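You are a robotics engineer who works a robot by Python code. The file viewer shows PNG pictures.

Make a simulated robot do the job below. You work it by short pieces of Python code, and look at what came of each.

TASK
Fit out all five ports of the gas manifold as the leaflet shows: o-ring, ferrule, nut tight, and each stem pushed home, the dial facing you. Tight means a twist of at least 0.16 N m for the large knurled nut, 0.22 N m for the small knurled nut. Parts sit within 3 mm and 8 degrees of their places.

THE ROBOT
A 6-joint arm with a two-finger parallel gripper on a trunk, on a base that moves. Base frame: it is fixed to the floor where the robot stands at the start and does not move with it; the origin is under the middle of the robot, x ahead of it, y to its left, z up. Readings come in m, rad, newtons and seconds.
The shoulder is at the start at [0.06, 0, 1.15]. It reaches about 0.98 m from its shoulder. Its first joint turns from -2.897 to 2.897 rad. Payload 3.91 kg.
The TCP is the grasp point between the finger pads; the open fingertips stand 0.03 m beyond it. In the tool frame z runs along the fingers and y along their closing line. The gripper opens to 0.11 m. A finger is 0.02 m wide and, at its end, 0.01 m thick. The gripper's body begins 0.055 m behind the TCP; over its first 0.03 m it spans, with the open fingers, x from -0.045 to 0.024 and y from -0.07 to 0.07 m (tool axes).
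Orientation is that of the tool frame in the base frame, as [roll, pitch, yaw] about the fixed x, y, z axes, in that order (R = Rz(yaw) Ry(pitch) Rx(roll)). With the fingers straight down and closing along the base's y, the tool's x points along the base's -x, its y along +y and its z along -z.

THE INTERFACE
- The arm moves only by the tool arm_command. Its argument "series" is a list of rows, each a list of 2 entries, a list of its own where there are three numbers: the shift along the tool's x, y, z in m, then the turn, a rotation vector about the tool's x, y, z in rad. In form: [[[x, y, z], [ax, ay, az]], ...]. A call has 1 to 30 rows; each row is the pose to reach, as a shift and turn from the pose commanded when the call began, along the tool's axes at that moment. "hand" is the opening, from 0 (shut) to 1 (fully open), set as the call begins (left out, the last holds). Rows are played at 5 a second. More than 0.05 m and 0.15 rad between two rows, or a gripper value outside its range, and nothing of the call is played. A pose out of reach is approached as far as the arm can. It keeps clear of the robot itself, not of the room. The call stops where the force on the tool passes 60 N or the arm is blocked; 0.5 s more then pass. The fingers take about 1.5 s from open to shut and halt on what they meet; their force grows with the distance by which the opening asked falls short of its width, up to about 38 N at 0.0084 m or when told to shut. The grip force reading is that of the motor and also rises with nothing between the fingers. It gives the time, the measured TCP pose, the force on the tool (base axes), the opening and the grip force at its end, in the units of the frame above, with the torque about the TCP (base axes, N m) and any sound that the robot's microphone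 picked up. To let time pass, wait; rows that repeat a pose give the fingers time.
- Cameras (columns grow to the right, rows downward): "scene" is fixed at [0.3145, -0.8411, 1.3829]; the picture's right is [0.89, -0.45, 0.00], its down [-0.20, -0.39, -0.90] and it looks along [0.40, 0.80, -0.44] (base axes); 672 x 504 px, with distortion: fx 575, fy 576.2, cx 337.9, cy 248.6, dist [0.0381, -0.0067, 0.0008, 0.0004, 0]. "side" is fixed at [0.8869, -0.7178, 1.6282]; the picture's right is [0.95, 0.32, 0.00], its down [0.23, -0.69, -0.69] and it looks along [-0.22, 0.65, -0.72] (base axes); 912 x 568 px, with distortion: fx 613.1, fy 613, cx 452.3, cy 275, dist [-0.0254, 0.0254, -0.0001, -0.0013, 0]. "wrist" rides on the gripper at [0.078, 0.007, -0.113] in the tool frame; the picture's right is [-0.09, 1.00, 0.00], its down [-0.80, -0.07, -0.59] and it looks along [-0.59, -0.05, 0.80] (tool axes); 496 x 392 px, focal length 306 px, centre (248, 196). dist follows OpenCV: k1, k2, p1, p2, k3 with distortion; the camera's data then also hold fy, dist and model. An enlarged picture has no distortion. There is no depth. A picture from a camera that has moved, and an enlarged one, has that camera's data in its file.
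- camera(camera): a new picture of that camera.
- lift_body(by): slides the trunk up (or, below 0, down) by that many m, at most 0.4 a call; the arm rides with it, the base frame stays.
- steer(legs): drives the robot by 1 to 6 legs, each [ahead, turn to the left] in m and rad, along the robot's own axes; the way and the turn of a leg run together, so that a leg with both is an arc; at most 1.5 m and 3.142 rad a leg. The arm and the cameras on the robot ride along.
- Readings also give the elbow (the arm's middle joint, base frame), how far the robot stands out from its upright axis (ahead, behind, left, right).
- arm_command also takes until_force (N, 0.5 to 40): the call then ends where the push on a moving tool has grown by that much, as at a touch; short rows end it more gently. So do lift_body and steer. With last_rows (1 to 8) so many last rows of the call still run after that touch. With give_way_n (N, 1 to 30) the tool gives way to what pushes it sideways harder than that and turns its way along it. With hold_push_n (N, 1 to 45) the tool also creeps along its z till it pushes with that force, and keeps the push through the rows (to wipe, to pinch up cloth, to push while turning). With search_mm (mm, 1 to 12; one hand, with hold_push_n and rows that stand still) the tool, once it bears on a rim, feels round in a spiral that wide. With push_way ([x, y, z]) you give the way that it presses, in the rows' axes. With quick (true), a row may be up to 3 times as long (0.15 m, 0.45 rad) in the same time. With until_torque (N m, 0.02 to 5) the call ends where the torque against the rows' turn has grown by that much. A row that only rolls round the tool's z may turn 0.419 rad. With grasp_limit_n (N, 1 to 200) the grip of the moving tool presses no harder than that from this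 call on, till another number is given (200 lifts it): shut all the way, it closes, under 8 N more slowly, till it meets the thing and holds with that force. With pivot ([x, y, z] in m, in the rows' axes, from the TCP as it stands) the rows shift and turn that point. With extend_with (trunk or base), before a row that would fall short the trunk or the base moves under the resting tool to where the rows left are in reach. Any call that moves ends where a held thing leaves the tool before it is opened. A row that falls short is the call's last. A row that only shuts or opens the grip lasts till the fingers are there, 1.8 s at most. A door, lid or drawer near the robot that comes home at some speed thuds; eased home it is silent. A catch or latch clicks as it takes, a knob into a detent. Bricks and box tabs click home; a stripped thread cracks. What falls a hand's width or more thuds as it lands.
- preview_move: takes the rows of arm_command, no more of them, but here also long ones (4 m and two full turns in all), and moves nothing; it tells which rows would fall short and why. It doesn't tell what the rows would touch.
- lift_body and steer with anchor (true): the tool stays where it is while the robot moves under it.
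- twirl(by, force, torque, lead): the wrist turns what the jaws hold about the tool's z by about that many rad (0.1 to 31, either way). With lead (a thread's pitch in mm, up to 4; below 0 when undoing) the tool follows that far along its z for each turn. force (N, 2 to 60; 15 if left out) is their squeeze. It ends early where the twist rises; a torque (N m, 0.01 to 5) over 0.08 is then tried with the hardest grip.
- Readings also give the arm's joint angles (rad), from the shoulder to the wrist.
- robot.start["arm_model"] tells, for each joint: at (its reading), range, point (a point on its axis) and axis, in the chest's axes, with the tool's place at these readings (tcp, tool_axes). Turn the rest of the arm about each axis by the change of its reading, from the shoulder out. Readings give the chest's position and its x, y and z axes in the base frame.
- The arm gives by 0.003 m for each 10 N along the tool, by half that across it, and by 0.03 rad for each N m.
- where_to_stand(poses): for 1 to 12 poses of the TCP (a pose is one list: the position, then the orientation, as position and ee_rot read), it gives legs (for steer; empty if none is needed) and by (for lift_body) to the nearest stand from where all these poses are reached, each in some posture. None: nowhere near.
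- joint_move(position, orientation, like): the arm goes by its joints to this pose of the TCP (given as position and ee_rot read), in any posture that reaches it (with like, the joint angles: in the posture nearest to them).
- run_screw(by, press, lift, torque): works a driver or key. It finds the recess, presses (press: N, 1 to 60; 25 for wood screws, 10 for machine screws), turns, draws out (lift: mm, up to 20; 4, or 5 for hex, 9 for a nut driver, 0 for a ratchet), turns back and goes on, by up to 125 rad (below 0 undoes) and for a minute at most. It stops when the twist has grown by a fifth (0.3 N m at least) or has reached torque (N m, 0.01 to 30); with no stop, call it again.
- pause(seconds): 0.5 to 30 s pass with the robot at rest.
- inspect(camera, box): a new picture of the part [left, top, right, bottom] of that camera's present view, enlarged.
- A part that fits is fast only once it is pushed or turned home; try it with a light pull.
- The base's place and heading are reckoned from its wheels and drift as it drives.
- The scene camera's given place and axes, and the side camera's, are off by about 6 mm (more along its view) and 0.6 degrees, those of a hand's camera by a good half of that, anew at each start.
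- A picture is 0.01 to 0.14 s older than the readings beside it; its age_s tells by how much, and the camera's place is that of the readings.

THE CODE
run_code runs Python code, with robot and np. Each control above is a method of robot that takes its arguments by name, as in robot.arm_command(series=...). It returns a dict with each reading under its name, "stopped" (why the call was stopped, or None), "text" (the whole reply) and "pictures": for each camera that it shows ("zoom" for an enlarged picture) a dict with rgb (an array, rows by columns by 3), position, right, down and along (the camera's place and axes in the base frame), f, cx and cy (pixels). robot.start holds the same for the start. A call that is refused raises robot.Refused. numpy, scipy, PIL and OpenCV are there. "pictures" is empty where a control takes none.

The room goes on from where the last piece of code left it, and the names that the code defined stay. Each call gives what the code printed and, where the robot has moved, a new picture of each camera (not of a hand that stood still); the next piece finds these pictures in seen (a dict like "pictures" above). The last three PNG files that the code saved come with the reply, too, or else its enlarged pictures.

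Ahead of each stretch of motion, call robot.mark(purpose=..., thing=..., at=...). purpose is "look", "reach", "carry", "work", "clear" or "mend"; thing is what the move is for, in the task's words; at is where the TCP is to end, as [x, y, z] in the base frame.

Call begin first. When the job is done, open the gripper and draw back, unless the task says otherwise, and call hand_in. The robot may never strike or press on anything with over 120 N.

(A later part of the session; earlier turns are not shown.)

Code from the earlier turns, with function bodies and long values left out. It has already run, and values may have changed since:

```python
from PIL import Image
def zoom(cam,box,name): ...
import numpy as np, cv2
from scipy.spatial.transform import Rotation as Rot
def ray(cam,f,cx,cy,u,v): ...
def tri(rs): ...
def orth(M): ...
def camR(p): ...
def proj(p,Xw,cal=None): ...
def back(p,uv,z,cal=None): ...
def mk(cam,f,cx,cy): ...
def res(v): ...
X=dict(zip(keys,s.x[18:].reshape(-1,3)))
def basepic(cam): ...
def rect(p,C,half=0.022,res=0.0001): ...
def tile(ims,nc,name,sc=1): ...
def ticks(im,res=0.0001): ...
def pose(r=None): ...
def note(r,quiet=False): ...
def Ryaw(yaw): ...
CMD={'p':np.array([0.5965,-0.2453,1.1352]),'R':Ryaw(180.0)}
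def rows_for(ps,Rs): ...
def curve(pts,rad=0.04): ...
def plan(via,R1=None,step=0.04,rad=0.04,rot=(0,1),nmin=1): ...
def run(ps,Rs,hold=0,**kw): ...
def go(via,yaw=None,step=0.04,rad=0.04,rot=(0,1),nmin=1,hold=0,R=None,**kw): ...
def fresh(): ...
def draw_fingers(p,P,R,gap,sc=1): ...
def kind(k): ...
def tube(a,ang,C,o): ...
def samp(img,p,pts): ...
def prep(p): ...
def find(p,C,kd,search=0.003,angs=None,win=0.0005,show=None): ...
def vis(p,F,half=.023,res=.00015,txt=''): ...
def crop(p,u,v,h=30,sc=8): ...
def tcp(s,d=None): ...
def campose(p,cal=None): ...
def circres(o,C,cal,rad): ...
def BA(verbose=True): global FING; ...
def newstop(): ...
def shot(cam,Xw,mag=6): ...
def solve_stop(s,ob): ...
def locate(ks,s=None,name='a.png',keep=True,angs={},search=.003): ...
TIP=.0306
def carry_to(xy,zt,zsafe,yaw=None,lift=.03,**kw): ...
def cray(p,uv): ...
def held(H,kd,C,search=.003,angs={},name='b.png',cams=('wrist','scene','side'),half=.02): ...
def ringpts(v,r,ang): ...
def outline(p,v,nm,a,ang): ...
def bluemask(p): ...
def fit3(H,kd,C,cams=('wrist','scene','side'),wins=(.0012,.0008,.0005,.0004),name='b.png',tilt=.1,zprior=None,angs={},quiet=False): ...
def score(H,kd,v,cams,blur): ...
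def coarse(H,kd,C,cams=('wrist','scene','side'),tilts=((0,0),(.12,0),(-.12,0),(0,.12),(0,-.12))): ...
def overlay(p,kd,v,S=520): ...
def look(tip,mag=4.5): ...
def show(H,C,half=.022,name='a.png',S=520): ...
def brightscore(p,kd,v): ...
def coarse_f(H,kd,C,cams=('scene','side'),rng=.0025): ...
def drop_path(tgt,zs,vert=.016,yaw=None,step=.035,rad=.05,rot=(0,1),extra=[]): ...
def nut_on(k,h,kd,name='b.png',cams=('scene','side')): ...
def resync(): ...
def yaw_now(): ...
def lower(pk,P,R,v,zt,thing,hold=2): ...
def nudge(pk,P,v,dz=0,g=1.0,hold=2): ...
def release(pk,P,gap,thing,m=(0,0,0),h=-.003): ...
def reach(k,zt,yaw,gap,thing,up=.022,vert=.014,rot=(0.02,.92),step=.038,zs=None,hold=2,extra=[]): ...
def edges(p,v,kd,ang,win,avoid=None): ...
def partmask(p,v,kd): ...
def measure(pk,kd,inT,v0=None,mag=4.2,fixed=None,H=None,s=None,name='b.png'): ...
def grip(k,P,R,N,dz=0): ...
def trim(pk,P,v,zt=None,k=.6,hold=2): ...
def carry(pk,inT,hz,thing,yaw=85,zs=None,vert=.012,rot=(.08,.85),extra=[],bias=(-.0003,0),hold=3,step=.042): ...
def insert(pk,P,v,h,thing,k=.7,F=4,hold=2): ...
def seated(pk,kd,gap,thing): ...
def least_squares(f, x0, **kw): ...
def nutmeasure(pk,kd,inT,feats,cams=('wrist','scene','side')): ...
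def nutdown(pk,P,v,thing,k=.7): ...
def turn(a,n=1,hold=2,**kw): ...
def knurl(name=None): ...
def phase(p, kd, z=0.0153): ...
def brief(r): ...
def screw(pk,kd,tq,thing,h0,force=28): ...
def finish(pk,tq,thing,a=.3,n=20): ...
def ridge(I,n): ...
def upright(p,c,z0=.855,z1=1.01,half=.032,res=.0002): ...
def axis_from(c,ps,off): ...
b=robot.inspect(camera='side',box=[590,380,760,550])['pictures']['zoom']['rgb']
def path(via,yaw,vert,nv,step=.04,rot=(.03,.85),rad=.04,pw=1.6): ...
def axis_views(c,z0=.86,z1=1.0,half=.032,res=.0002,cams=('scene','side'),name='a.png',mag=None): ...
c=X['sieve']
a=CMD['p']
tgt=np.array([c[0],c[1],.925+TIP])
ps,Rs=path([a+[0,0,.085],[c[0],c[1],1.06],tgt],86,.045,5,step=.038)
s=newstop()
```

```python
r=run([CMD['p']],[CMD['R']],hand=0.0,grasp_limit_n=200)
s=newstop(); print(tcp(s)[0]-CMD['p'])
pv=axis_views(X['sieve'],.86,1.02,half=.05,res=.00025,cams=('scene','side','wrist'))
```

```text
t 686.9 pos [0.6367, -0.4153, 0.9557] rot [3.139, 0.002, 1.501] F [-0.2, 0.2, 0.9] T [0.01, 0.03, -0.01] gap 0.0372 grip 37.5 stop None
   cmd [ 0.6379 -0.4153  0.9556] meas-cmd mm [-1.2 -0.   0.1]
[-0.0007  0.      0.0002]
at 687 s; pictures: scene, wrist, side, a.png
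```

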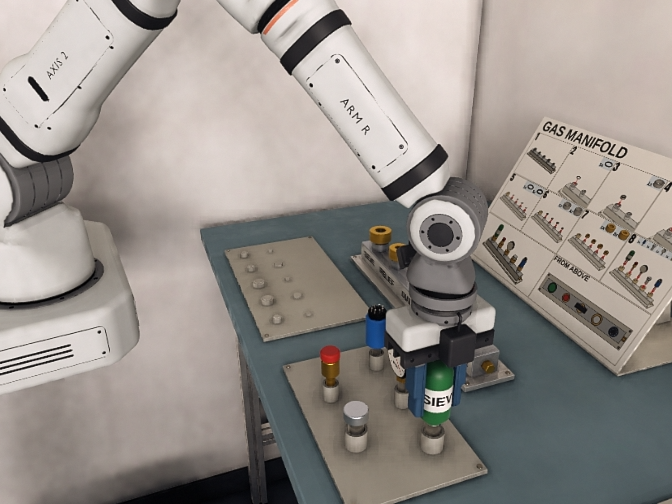

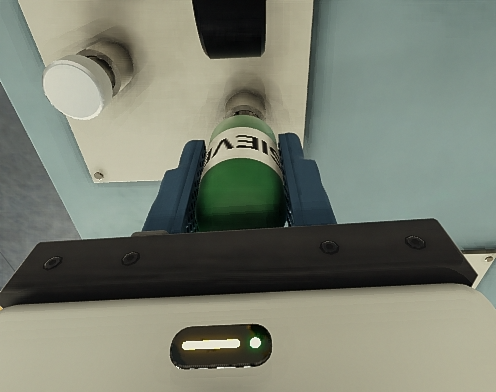

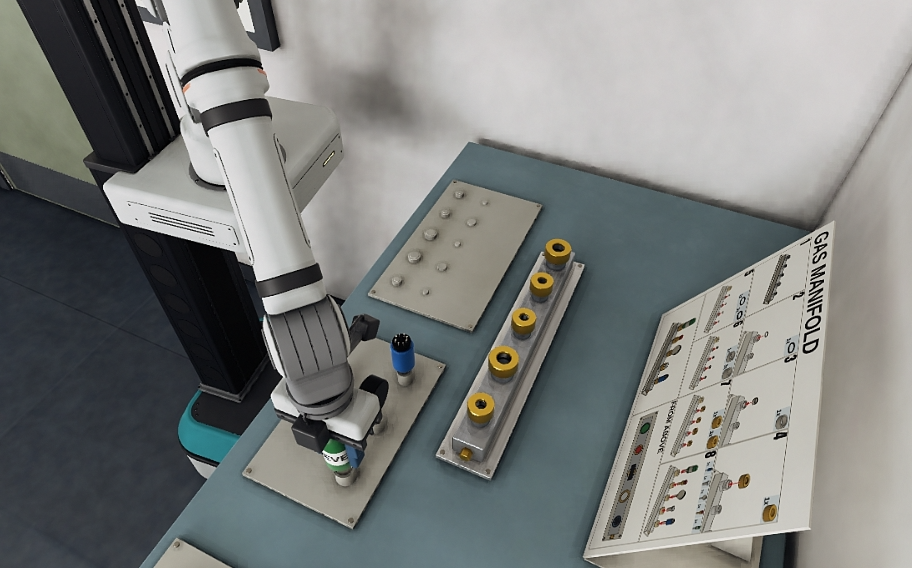

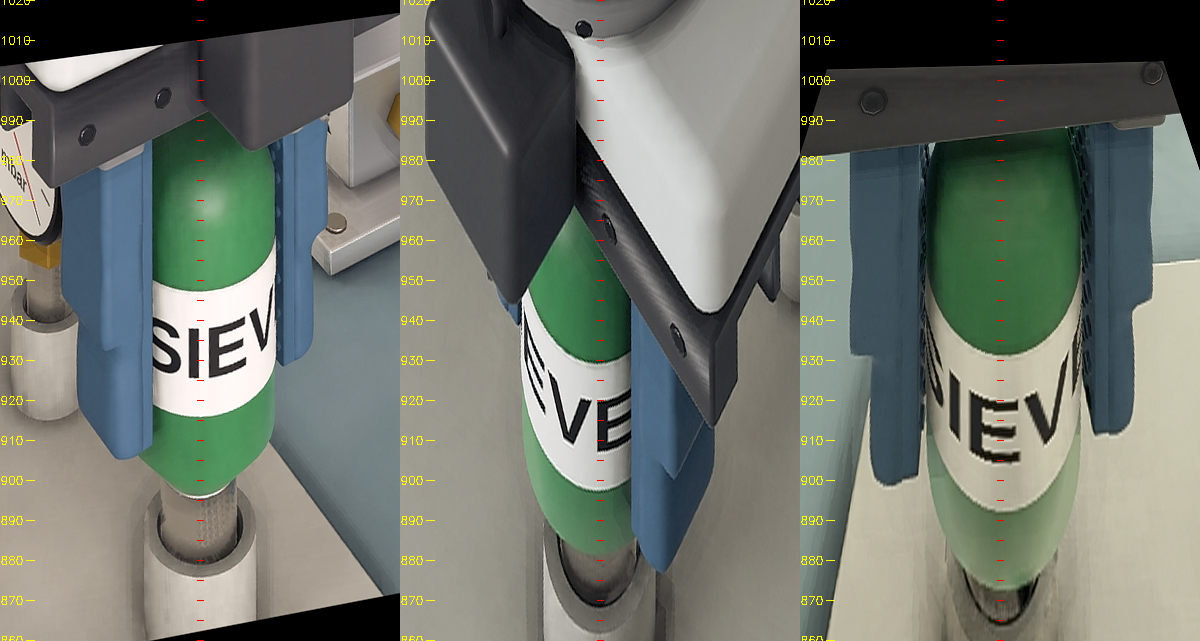

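```python
a=CMD['p'].copy(); c=X['p1']; tgt=np.array([c[0],c[1],0.9412+.005+(a[2]-.8654)])
ps,Rs=path([a+[0,0,.125],[c[0],c[1],1.082],tgt],86,.015,4,step=.042,rad=.045)
print(len(ps)); print(np.round(np.array(ps),3))
t=robot.preview_move(series=rows_for(ps,Rs))['text']; print(t); assert 'every row' in t and len(ps)<=27
robot.mark(purpose='carry',thing='sieve stem',at=tgt.tolist())
r=run(ps,Rs,hold=3)
s=newstop(); print(tcp(s)[0]-CMD['p'])
pv=axis_views(X['p1'],.92,1.02,half=.03,res=.00015,cams=('scene','side','wrist'),mag=6)
```

```text
23
[[ 0.638 -0.415  0.96 ]
 [ 0.638 -0.415  0.975]
 [ 0.638 -0.415  0.999]
 [ 0.638 -0.415  1.032]
 [ 0.642 -0.405  1.07 ]
 [ 0.657 -0.37   1.081]
 [ 0.672 -0.333  1.081]
 [ 0.688 -0.296  1.081]
 [ 0.703 -0.259  1.081]
 [ 0.719 -0.222  1.081]
 [ 0.734 -0.185  1.081]
 [ 0.75  -0.148  1.081]
 [ 0.765 -0.111  1.082]
 [ 0.781 -0.074  1.082]
 [ 0.796 -0.039  1.082]
 [ 0.808 -0.01   1.081]
 [ 0.817  0.01   1.074]
 [ 0.819  0.017  1.061]
 [ 0.819  0.017  1.051]
 [ 0.819  0.017  1.046]
 [ 0.819  0.017  1.041]
 [ 0.819  0.017  1.038]
 [ 0.819  0.017  1.036]]
every row is in reach
t 692.2 pos [0.8212, 0.0175, 1.035] rot [3.139, 0.002, 1.501] F [-0.1, 0.7, -1.7] T [0.05, 0.01, -0.01] gap 0.0372 grip 38.1 stop None
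   cmd [0.8194 0.0173 1.0364] meas-cmd mm [ 1.8  0.2 -1.4]
[ 0.0009  0.0004 -0.0019]
at 692 s; pictures: scene, wrist, side, a.png
```

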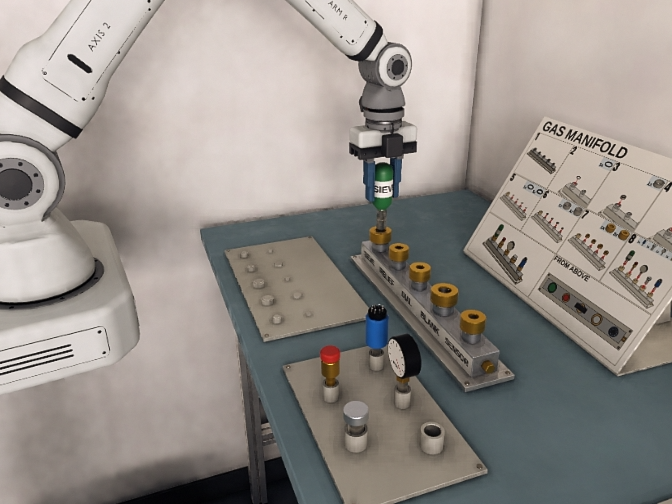

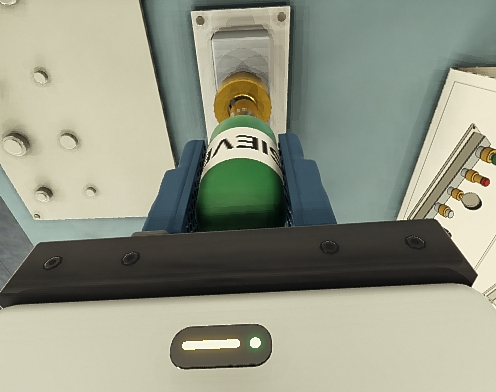

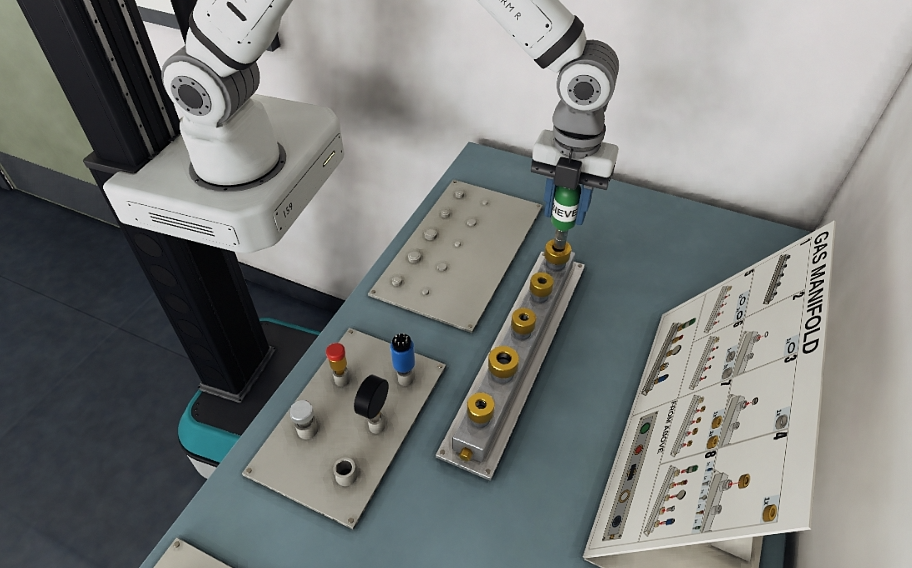

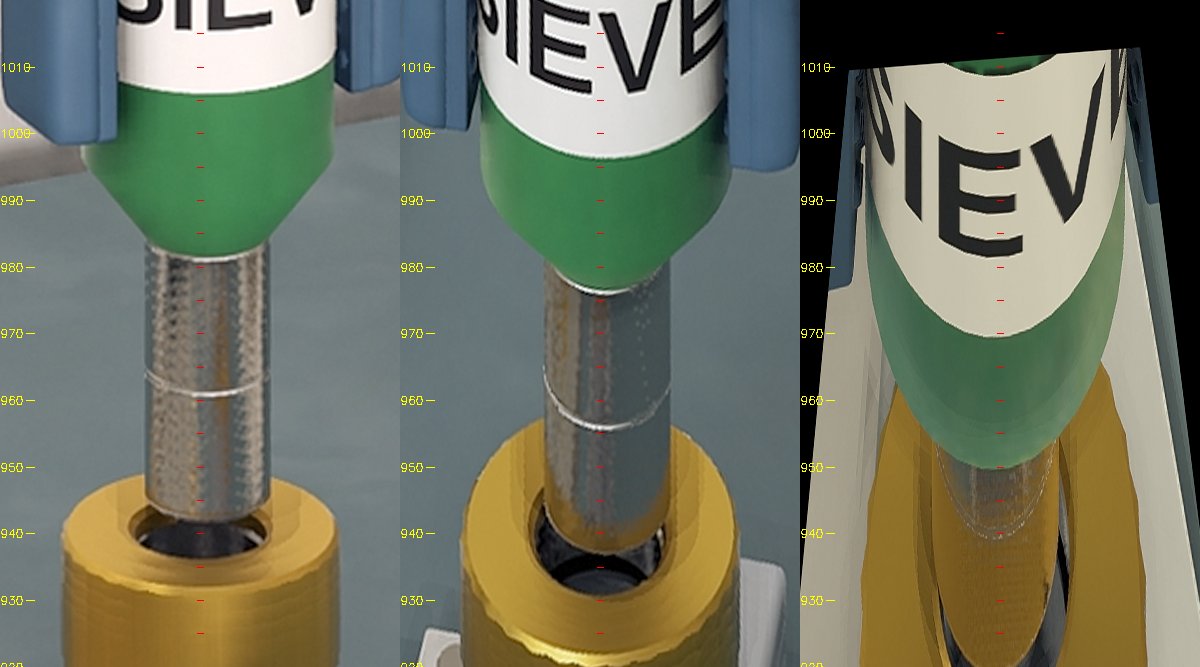

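```python
def descend(dxy,dz,st=.0025,lead=2,hold=0,**kw):
    a=CMD['p'].copy(); n=max(lead,int(np.ceil(dz/st)))
    ps=[a+np.r_[np.array(dxy)*min(1,(i+1)/lead),-dz*(i+1)/n] for i in range(n)]
    tgt=ps[-1].copy()
    r=run(ps,[CMD['R']]*n,hold=hold,**kw)
    if r['stopped'] is not None: CMD['p'][:2]=tgt[:2]
    return r
robot.mark(purpose='carry',thing='sieve stem',at=[.8188,.0174,1.02])
r=descend([-.0007,.0001],.016,st=.002,lead=1,hold=2,until_force=8)
print(r['text'])
s=newstop(); print(tcp(s)[0]-CMD['p'])
pv=axis_views(X['p1'],.92,1.02,half=.03,res=.00015,cams=('scene','side','wrist'),mag=6)
```

```text
t 694.4 pos [0.8194, 0.0185, 1.0194] rot [3.14, 0.001, 1.503] F [-0.1, -0.5, -2.2] T [0.03, 0.06, 0.04] gap 0.0372 grip 37.6 stop None
   cmd [0.8187 0.0174 1.0204] meas-cmd mm [ 0.7  1.1 -1. ]
clock: 694.4
position: [0.8194, 0.0185, 1.0194]
ee_rot: [3.14, 0.001, 1.503]
wrist_force: [-0.1, -0.5, -2.2]
mean force: [0.05, 0.15, -1.79]
ft_torque: [0.03, 0.06, 0.04]
finger_gap: 0.0372
gripper_force: 37.6
joint angles: [-0.031, 0.644, 0.0, 1.667, -0.002, 0.829, 1.672]
elbow: [0.5212, 0.0117, 1.4462]
joints allow a turn about the tool's z of: [1.222, -4.538]
trunk travel left (down, up): [-0.575, 0.035]
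robot x, y, heading: [0.1903, 0.0024, -0.001]
stands out: [0.687, 0.26, 0.263, 0.263]
chest position: [0.1906, 0.0017, 1.1497]
chest axes: [[1.0, -0.0002, -0.0003], [0.0002, 1.0, 0.0], [0.0003, 0.0, 1.0]]
[ 0.0007  0.001  -0.0012]
at 694 s; pictures: scene, wrist, side, a.png
```

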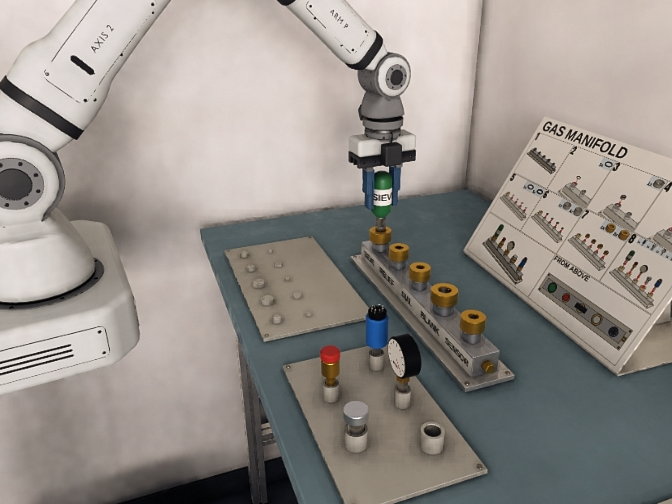

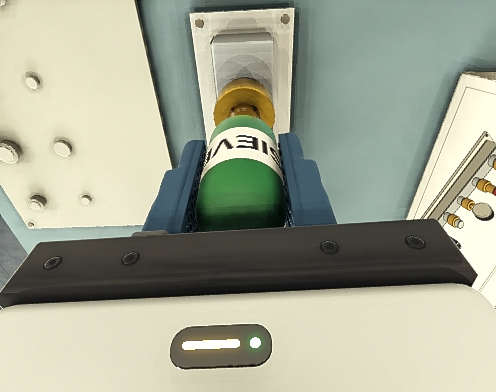

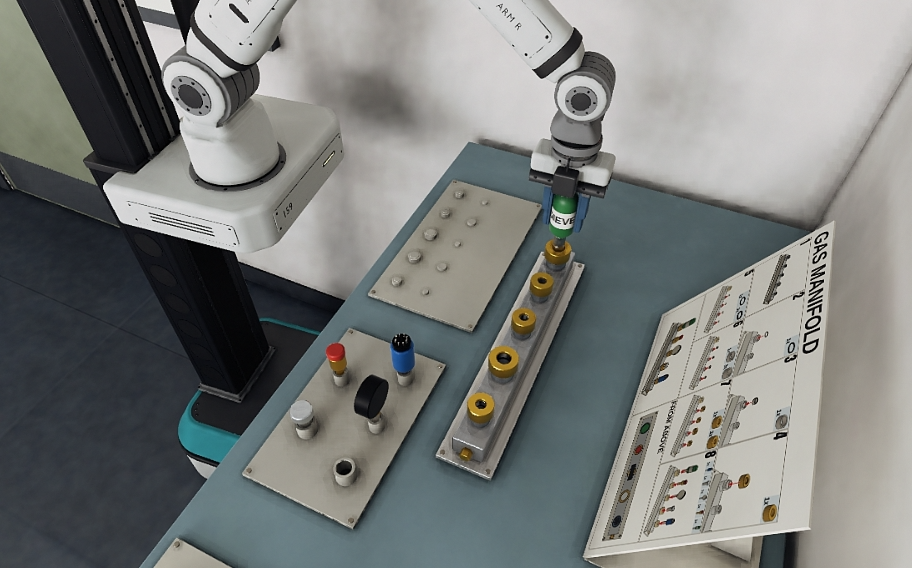

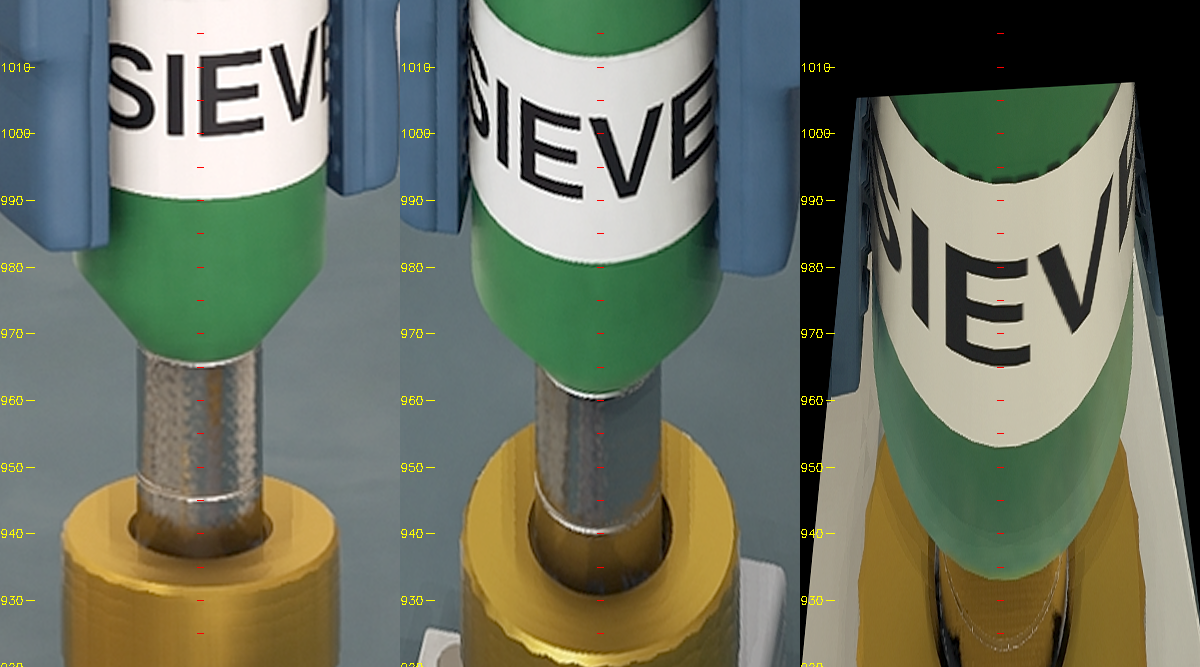

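```python
robot.mark(purpose='work',thing='sieve stem',at=[.8190,.0172,0.993])
r=descend([.0002,-.0001],.034,st=.0016,lead=3,until_force=22)
print(r['text'])
s=newstop(); print(tcp(s)[0])
pv=axis_views(X['p1'],.92,1.02,half=.03,res=.00015,cams=('scene','side'),mag=6)
```

```text
t 699.0 pos [0.8185, 0.0171, 0.9936] rot [3.136, 0.001, 1.502] F [-1.1, 0.7, 14.4] T [0.03, 0.1, 0.02] gap 0.0372 grip 37.8 stop None
SOUND clock: 699.0
position: [0.8185, 0.0171, 0.9936]
ee_rot: [3.136, 0.001, 1.502]
wrist_force: [-1.1, 0.7, 14.4]
ft_torque: [0.03, 0.1, 0.02]
finger_gap: 0.0372
gripper_force: 37.8
joint angles: [-0.03, 0.688, 0.0, 1.676, 0.0, 0.775, 1.67]
elbow: [0.5357, 0.0099, 1.4344]
joints allow a turn about the tool's z of: [1.222, -4.538]
trunk travel left (down, up): [-0.575, 0.035]
robot x, y, heading: [0.1903, 0.0024, -0.001]
stands out: [0.686, 0.26, 0.263, 0.263]
chest position: [0.1887, 0.0005, 1.15]
chest axes: [[1.0, -0.0002, 0.001], [0.0002, 1.0, 0.0], [-0.001, 0.0, 1.0]]
heard: snap
   cmd [0.8189 0.0173 0.9864] meas-cmd mm [-0.4 -0.2  7.2]
clock: 699.0
position: [0.8185, 0.0171, 0.9936]
ee_rot: [3.136, 0.001, 1.502]
wrist_force: [-1.1, 0.7, 14.4]
ft_torque: [0.03, 0.1, 0.02]
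finger_gap: 0.0372
gripper_force: 37.8
joint angles: [-0.03, 0.688, 0.0, 1.676, 0.0, 0.775, 1.67]
elbow: [0.5357, 0.0099, 1.4344]
joints allow a turn about the tool's z of: [1.222, -4.538]
trunk travel left (down, up): [-0.575, 0.035]
robot x, y, heading: [0.1903, 0.0024, -0.001]
stands out: [0.686, 0.26, 0.263, 0.263]
chest position: [0.1887, 0.0005, 1.15]
chest axes: [[1.0, -0.0002, 0.001], [0.0002, 1.0, 0.0], [-0.001, 0.0, 1.0]]
heard: snap
[0.8188 0.017  0.9931]
at 699 s; pictures: scene, wrist, side, a.png
```

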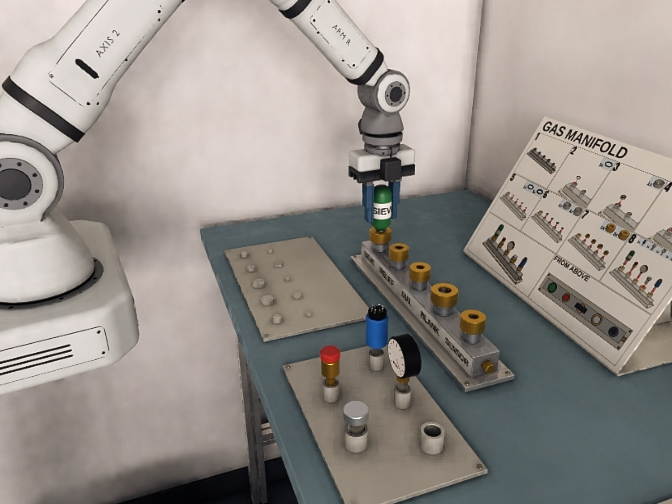

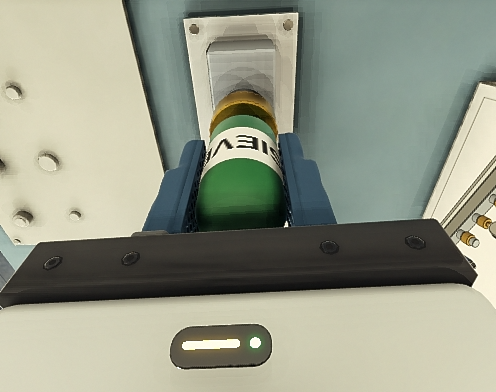

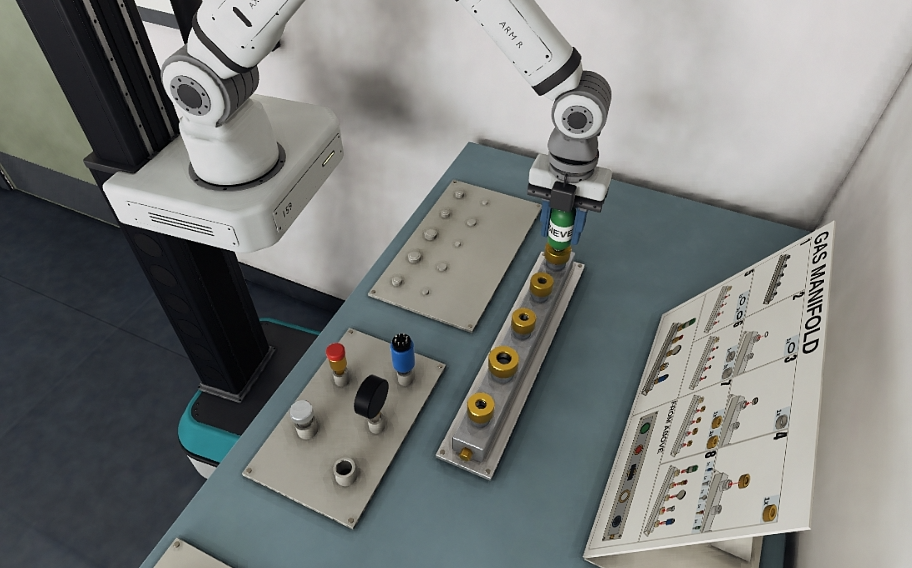

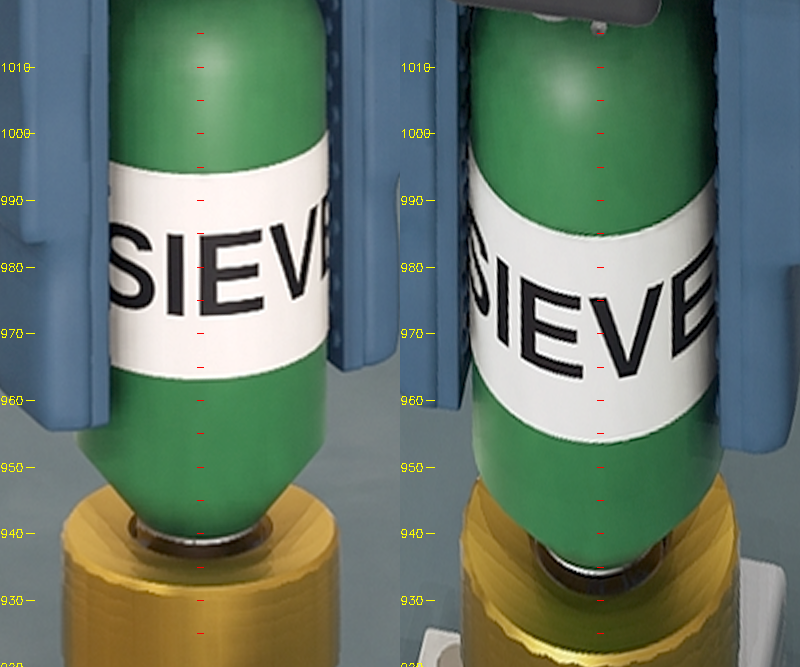

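```python
pv0=pv
r=descend([0,0],.004,st=.0014,lead=1,hold=3)
print(r['mean force'])
s=newstop(); print(tcp(s)[0])
pv=[shot(c,np.r_[X['p1'][:2],.97],6) for c in ('scene','side')]
def vshift(pa,pb,c,z0,z1,half=.012):
    A=upright(pa,c,z0,z1,half,.0001).astype('f4').mean(2);B=upright(pb,c,z0,z1,half,.0001).astype('f4').mean(2)
    m=A.shape[1]//2; keep=np.r_[40:m-6,m+6:A.shape[1]]
    ga=np.gradient(A[:,keep],axis=0);gb=np.gradient(B[:,keep],axis=0); K=60
    sc=[(ga[K:-K]*gb[K+k:len(gb)-K+k]).sum() for k in range(-K+1,K)]
    return -(np.argmax(sc)-K+1)*.1
print([vshift(a,b,X['p1'][:2],.945,1.0) for a,b in zip(pv0,pv)])
```

```text
t 700.3 pos [0.8184, 0.017, 0.9936] rot [3.134, -0.001, 1.503] F [-1.1, 1.2, 23.6] T [0.1, 0.18, 0.02] gap 0.0372 grip 37.8 stop None
   cmd [0.8189 0.0173 0.9824] meas-cmd mm [-0.5 -0.3 11.2]
[-0.9, 1.86, 24.12]
[0.8187 0.0169 0.9931]
[np.float64(-0.1), np.float64(-0.1)]
at 700 s; pictures: scene, wrist, side, 703_zoom.png, 704_zoom.png
```

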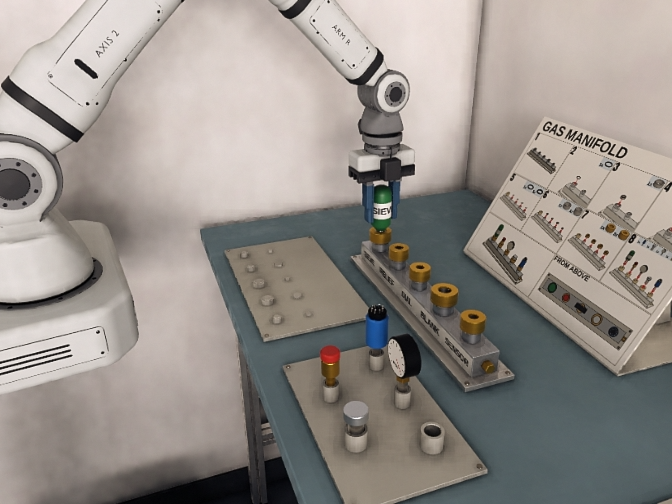

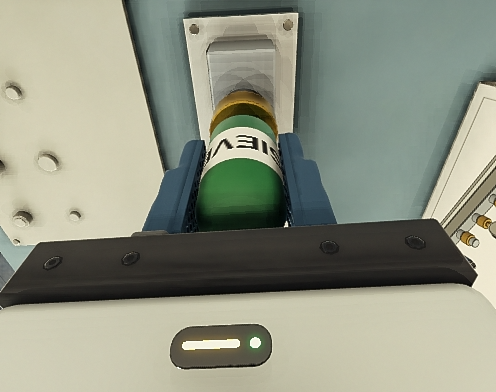

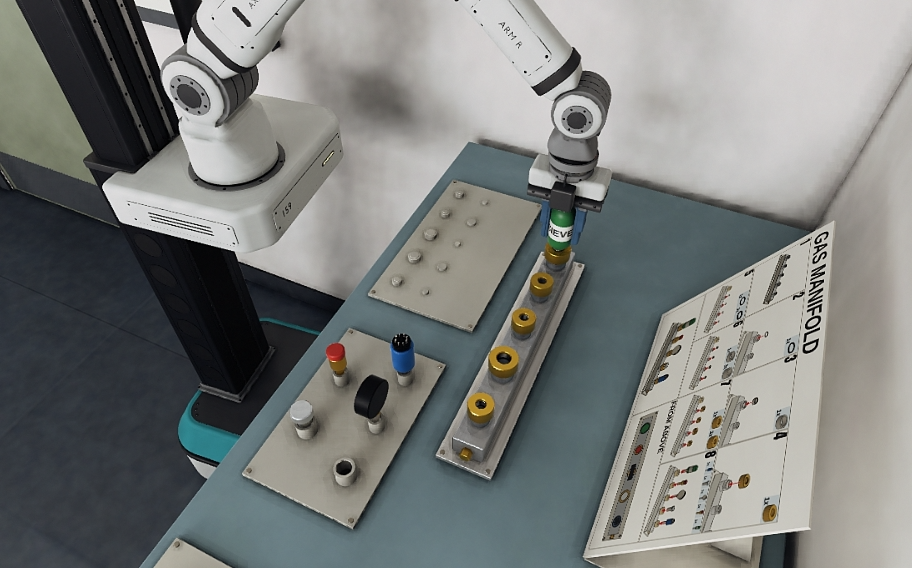

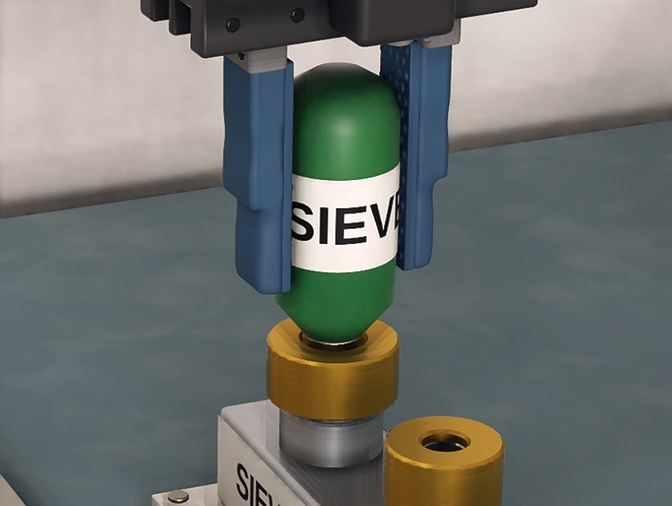

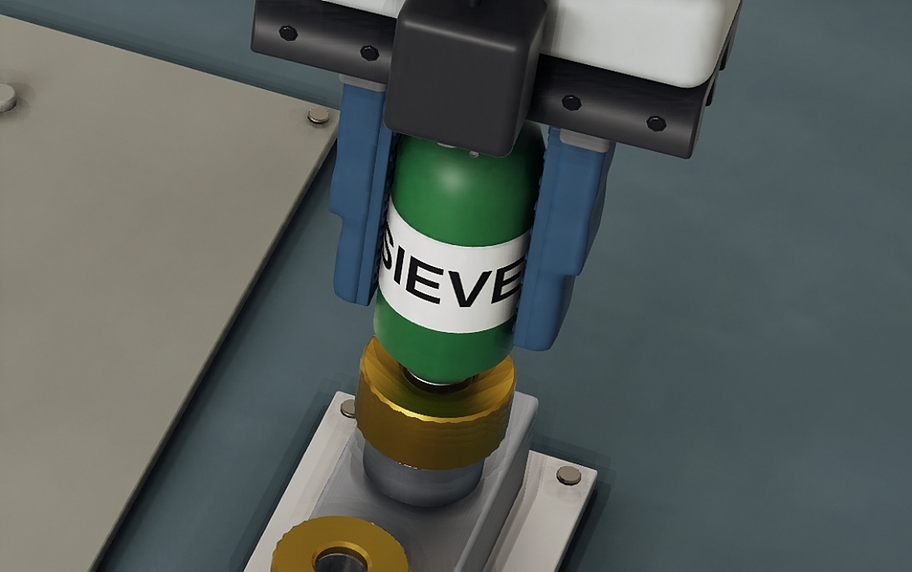

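```python
a=CMD['p'].copy()
r=run([a+[0,0,z] for z in (.005,.010,.0125,.0135)],[CMD['R']]*4,hold=3)
print(r['mean force'])
s=newstop(); print(tcp(s)[0])
pv2=[shot(c,np.r_[X['p1'][:2],.97],6) for c in ('scene','side')]
print([vshift(a,b,X['p1'][:2],.945,1.0) for a,b in zip(pv,pv2)])
Image.fromarray(pv2[0]['rgb']).save('a.png')
```

```text
t 701.8 pos [0.8186, 0.0169, 0.9937] rot [3.137, -0.003, 1.502] F [1.4, 3.5, -4.4] T [0.2, -0.06, -0.01] gap 0.0372 grip 37.8 stop None
   cmd [0.8189 0.0173 0.9959] meas-cmd mm [-0.3 -0.4 -2.2]
[0.68, 2.47, -4.53]
[0.8195 0.0175 0.9936]
[np.float64(0.0), np.float64(-0.1)]
at 702 s; pictures: scene, wrist, side, a.png
```

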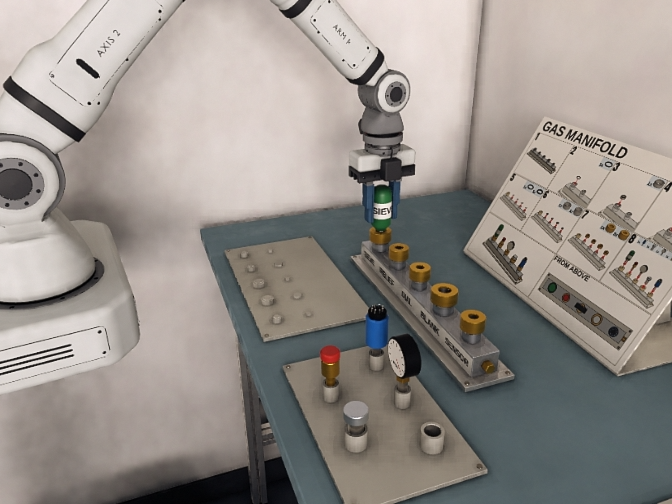

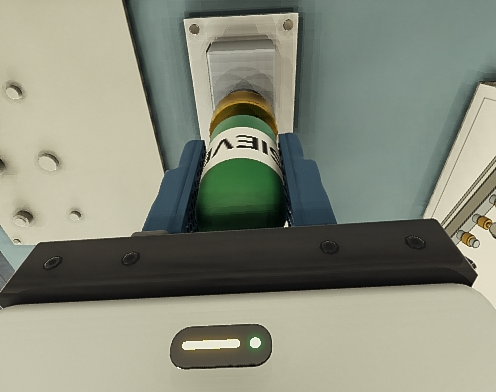

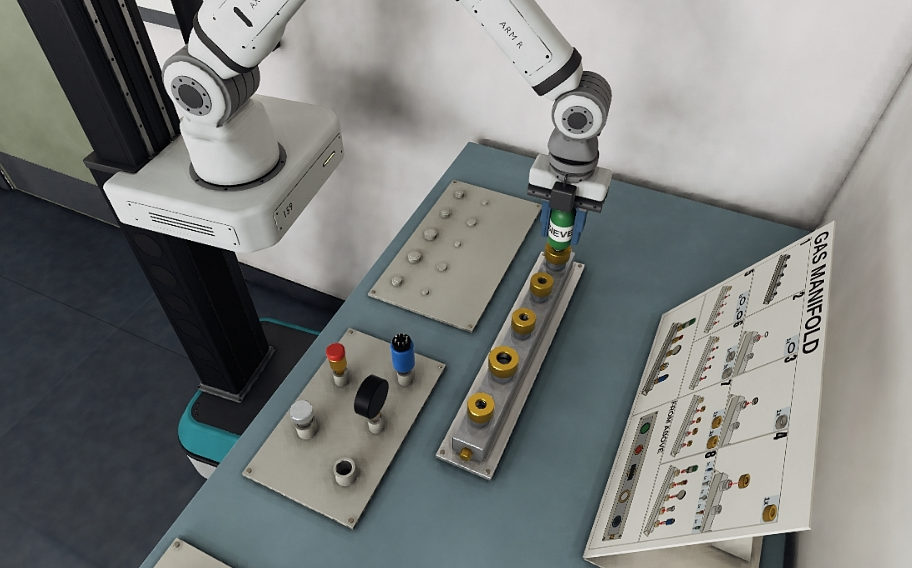

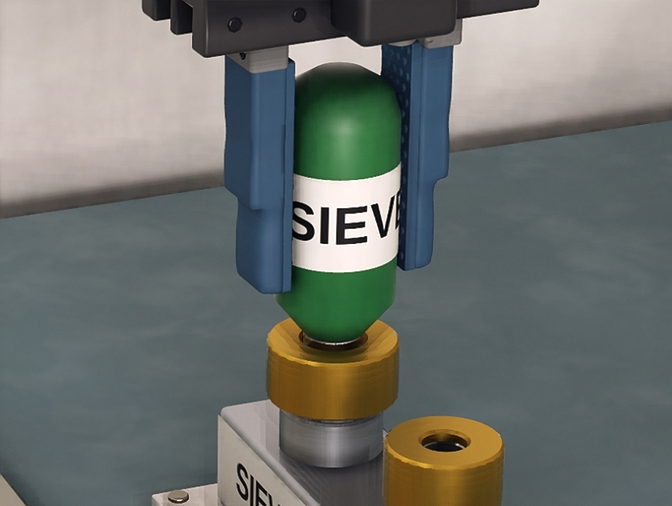

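```python
def release(thing,gap):
    robot.mark(purpose='clear',thing=thing,at=CMD['p'].tolist())
    return run([CMD['p']],[CMD['R']],hand=gap/.11)
def goto(via,yaw,vert,nv,purpose,thing,hold=3,hand=None,**kw):
    ps,Rs=path(via,yaw,vert,nv,**kw)
    t=robot.preview_move(series=rows_for(ps,Rs))['text']
    assert 'every row' in t and len(ps)+hold<=30,(t,len(ps))
    robot.mark(purpose=purpose,thing=thing,at=np.array(via[-1]).tolist())
    return run(ps,Rs,hold=hold,**({} if hand is None else dict(hand=hand/.11)))
r=release('sieve stem',.050)
assert r['finger_gap']>.047
a=CMD['p'].copy(); c=X['relief']; tgt=np.array([c[0],c[1],.912+TIP])
r=goto([a+[0,-.002,.10],[c[0],c[1],1.02],tgt],86,.03,4,'reach','relief stem',step=.042,rad=.04)
s=newstop(); print(tcp(s)[0]-CMD['p'])
pv=axis_views(X['relief'],.87,.97,half=.035,res=.00018,cams=('scene','side','wrist'))
```

```text
t 702.8 pos [0.819, 0.0178, 0.9958] rot [3.141, 0.001, 1.502] F [-0.7, -0.4, 0.0] T [0.01, 0.0, -0.01] gap 0.0501 grip 0.1 stop None
   cmd [0.8189 0.0173 0.9959] meas-cmd mm [ 0.1  0.5 -0.1]
t 707.5 pos [0.5678, -0.2822, 0.9423] rot [3.141, 0.001, 1.502] F [-0.9, -0.2, -0.4] T [0.01, 0.02, 0.02] gap 0.0501 grip 0.0 stop None
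   cmd [ 0.568  -0.2819  0.9426] meas-cmd mm [-0.2 -0.3 -0.3]
[-0.0003 -0.0002 -0.0002]
at 708 s; pictures: scene, wrist, side, a.png
```

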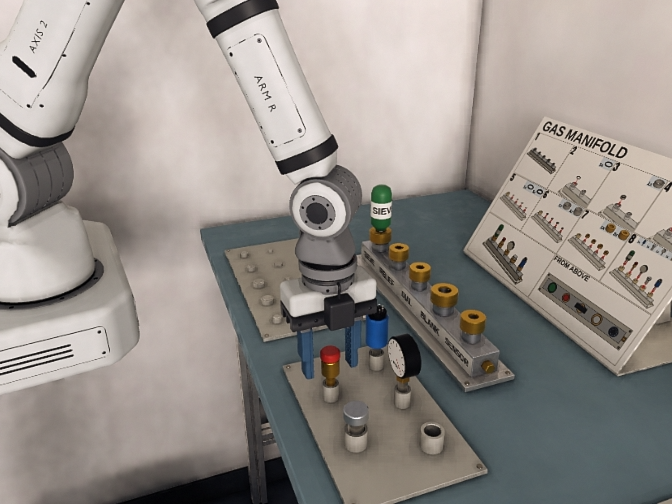

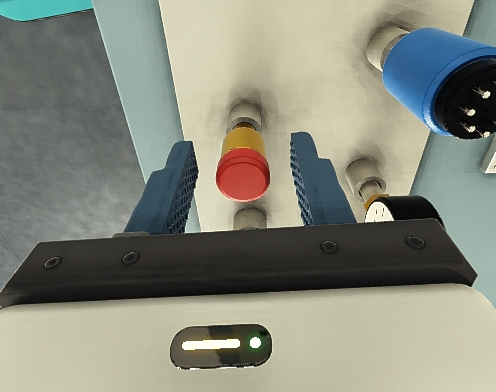

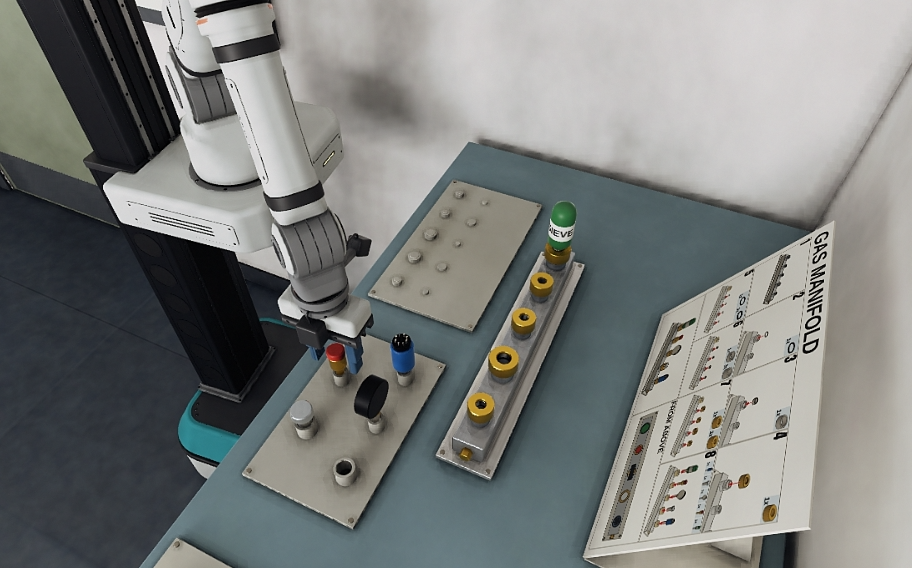

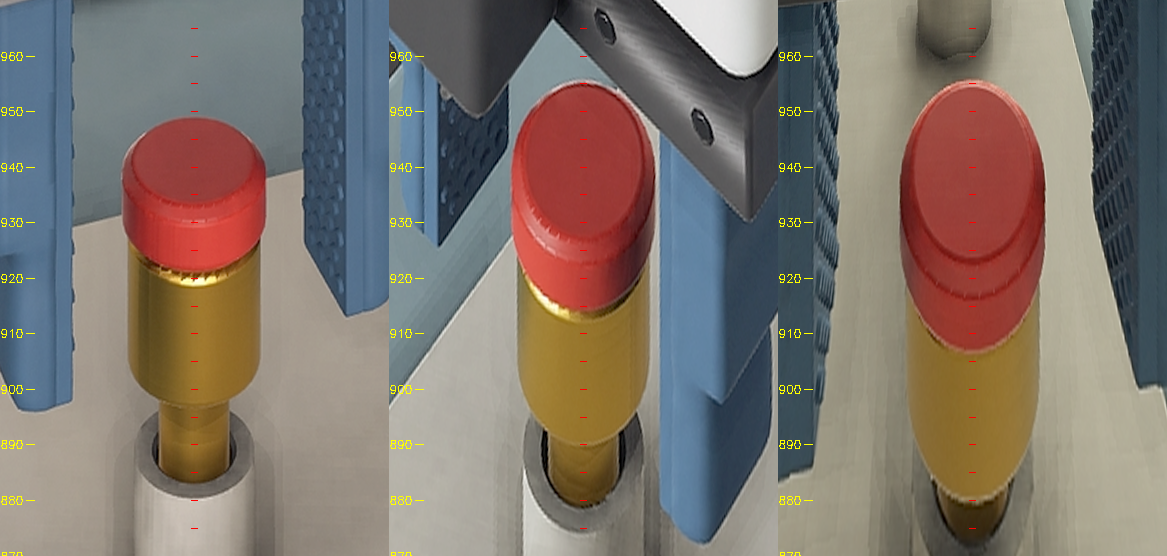

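```python
r=run([CMD['p']],[CMD['R']],hand=0.0,grasp_limit_n=200)
s=newstop(); print(tcp(s)[0]-CMD['p'])
pv=axis_views(X['relief'],.87,.97,half=.035,res=.00018,cams=('scene','side','wrist'))
```

```text
t 708.5 pos [0.5679, -0.2822, 0.942] rot [-3.141, 0.001, 1.502] F [-0.4, 0.8, 0.8] T [0.03, -0.01, -0.02] gap 0.0251 grip 37.6 stop None
   cmd [ 0.568  -0.2819  0.9426] meas-cmd mm [-0.1 -0.3 -0.6]
[-0.0002 -0.0002 -0.0005]
at 709 s; pictures: scene, wrist, side, a.png
```

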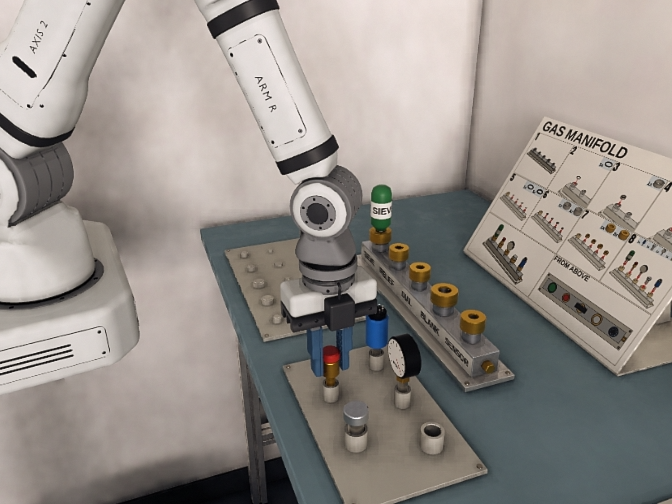

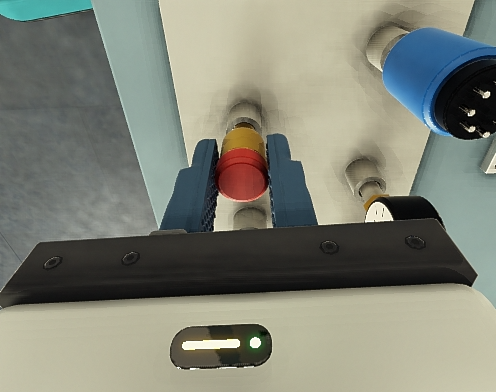

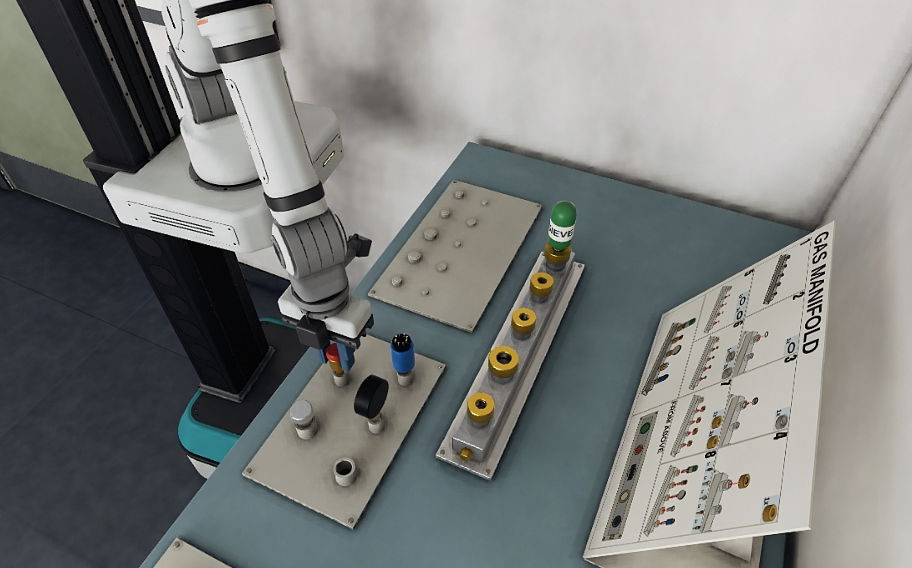

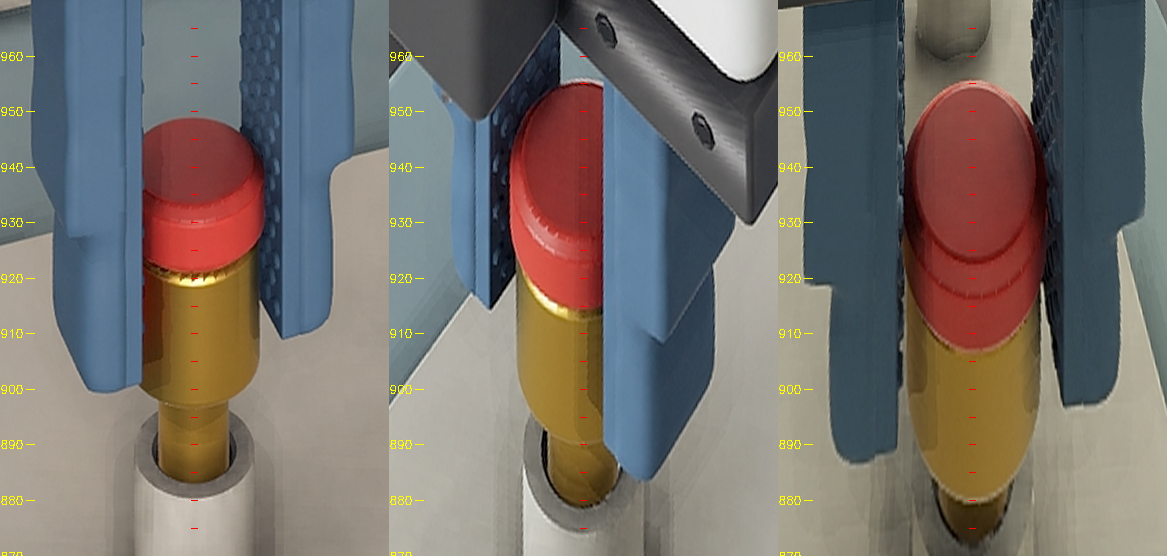

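```python
a=CMD['p'].copy(); c=X['p2']; tgt=np.array([c[0]-.0005,c[1],0.941+.005+(a[2]-.8654)])
r=goto([a+[0,0,.12],[tgt[0],tgt[1],1.066],tgt],86,.015,4,'carry','relief stem',step=.042,rad=.045)
s=newstop(); print(tcp(s)[0]-CMD['p'])
pv=axis_views(X['p2'],.92,1.02,half=.025,res=.000125,cams=('scene','side','wrist'),mag=6)
```

```text
t 712.8 pos [0.8111, -0.0626, 1.0243] rot [-3.141, 0.003, 1.502] F [1.0, 0.4, -0.9] T [0.01, -0.01, -0.02] gap 0.0251 grip 38.2 stop None
   cmd [ 0.8101 -0.0622  1.0232] meas-cmd mm [ 1.  -0.4  1.1]
[ 0.0007 -0.0006  0.    ]
at 713 s; pictures: scene, wrist, side, a.png
```

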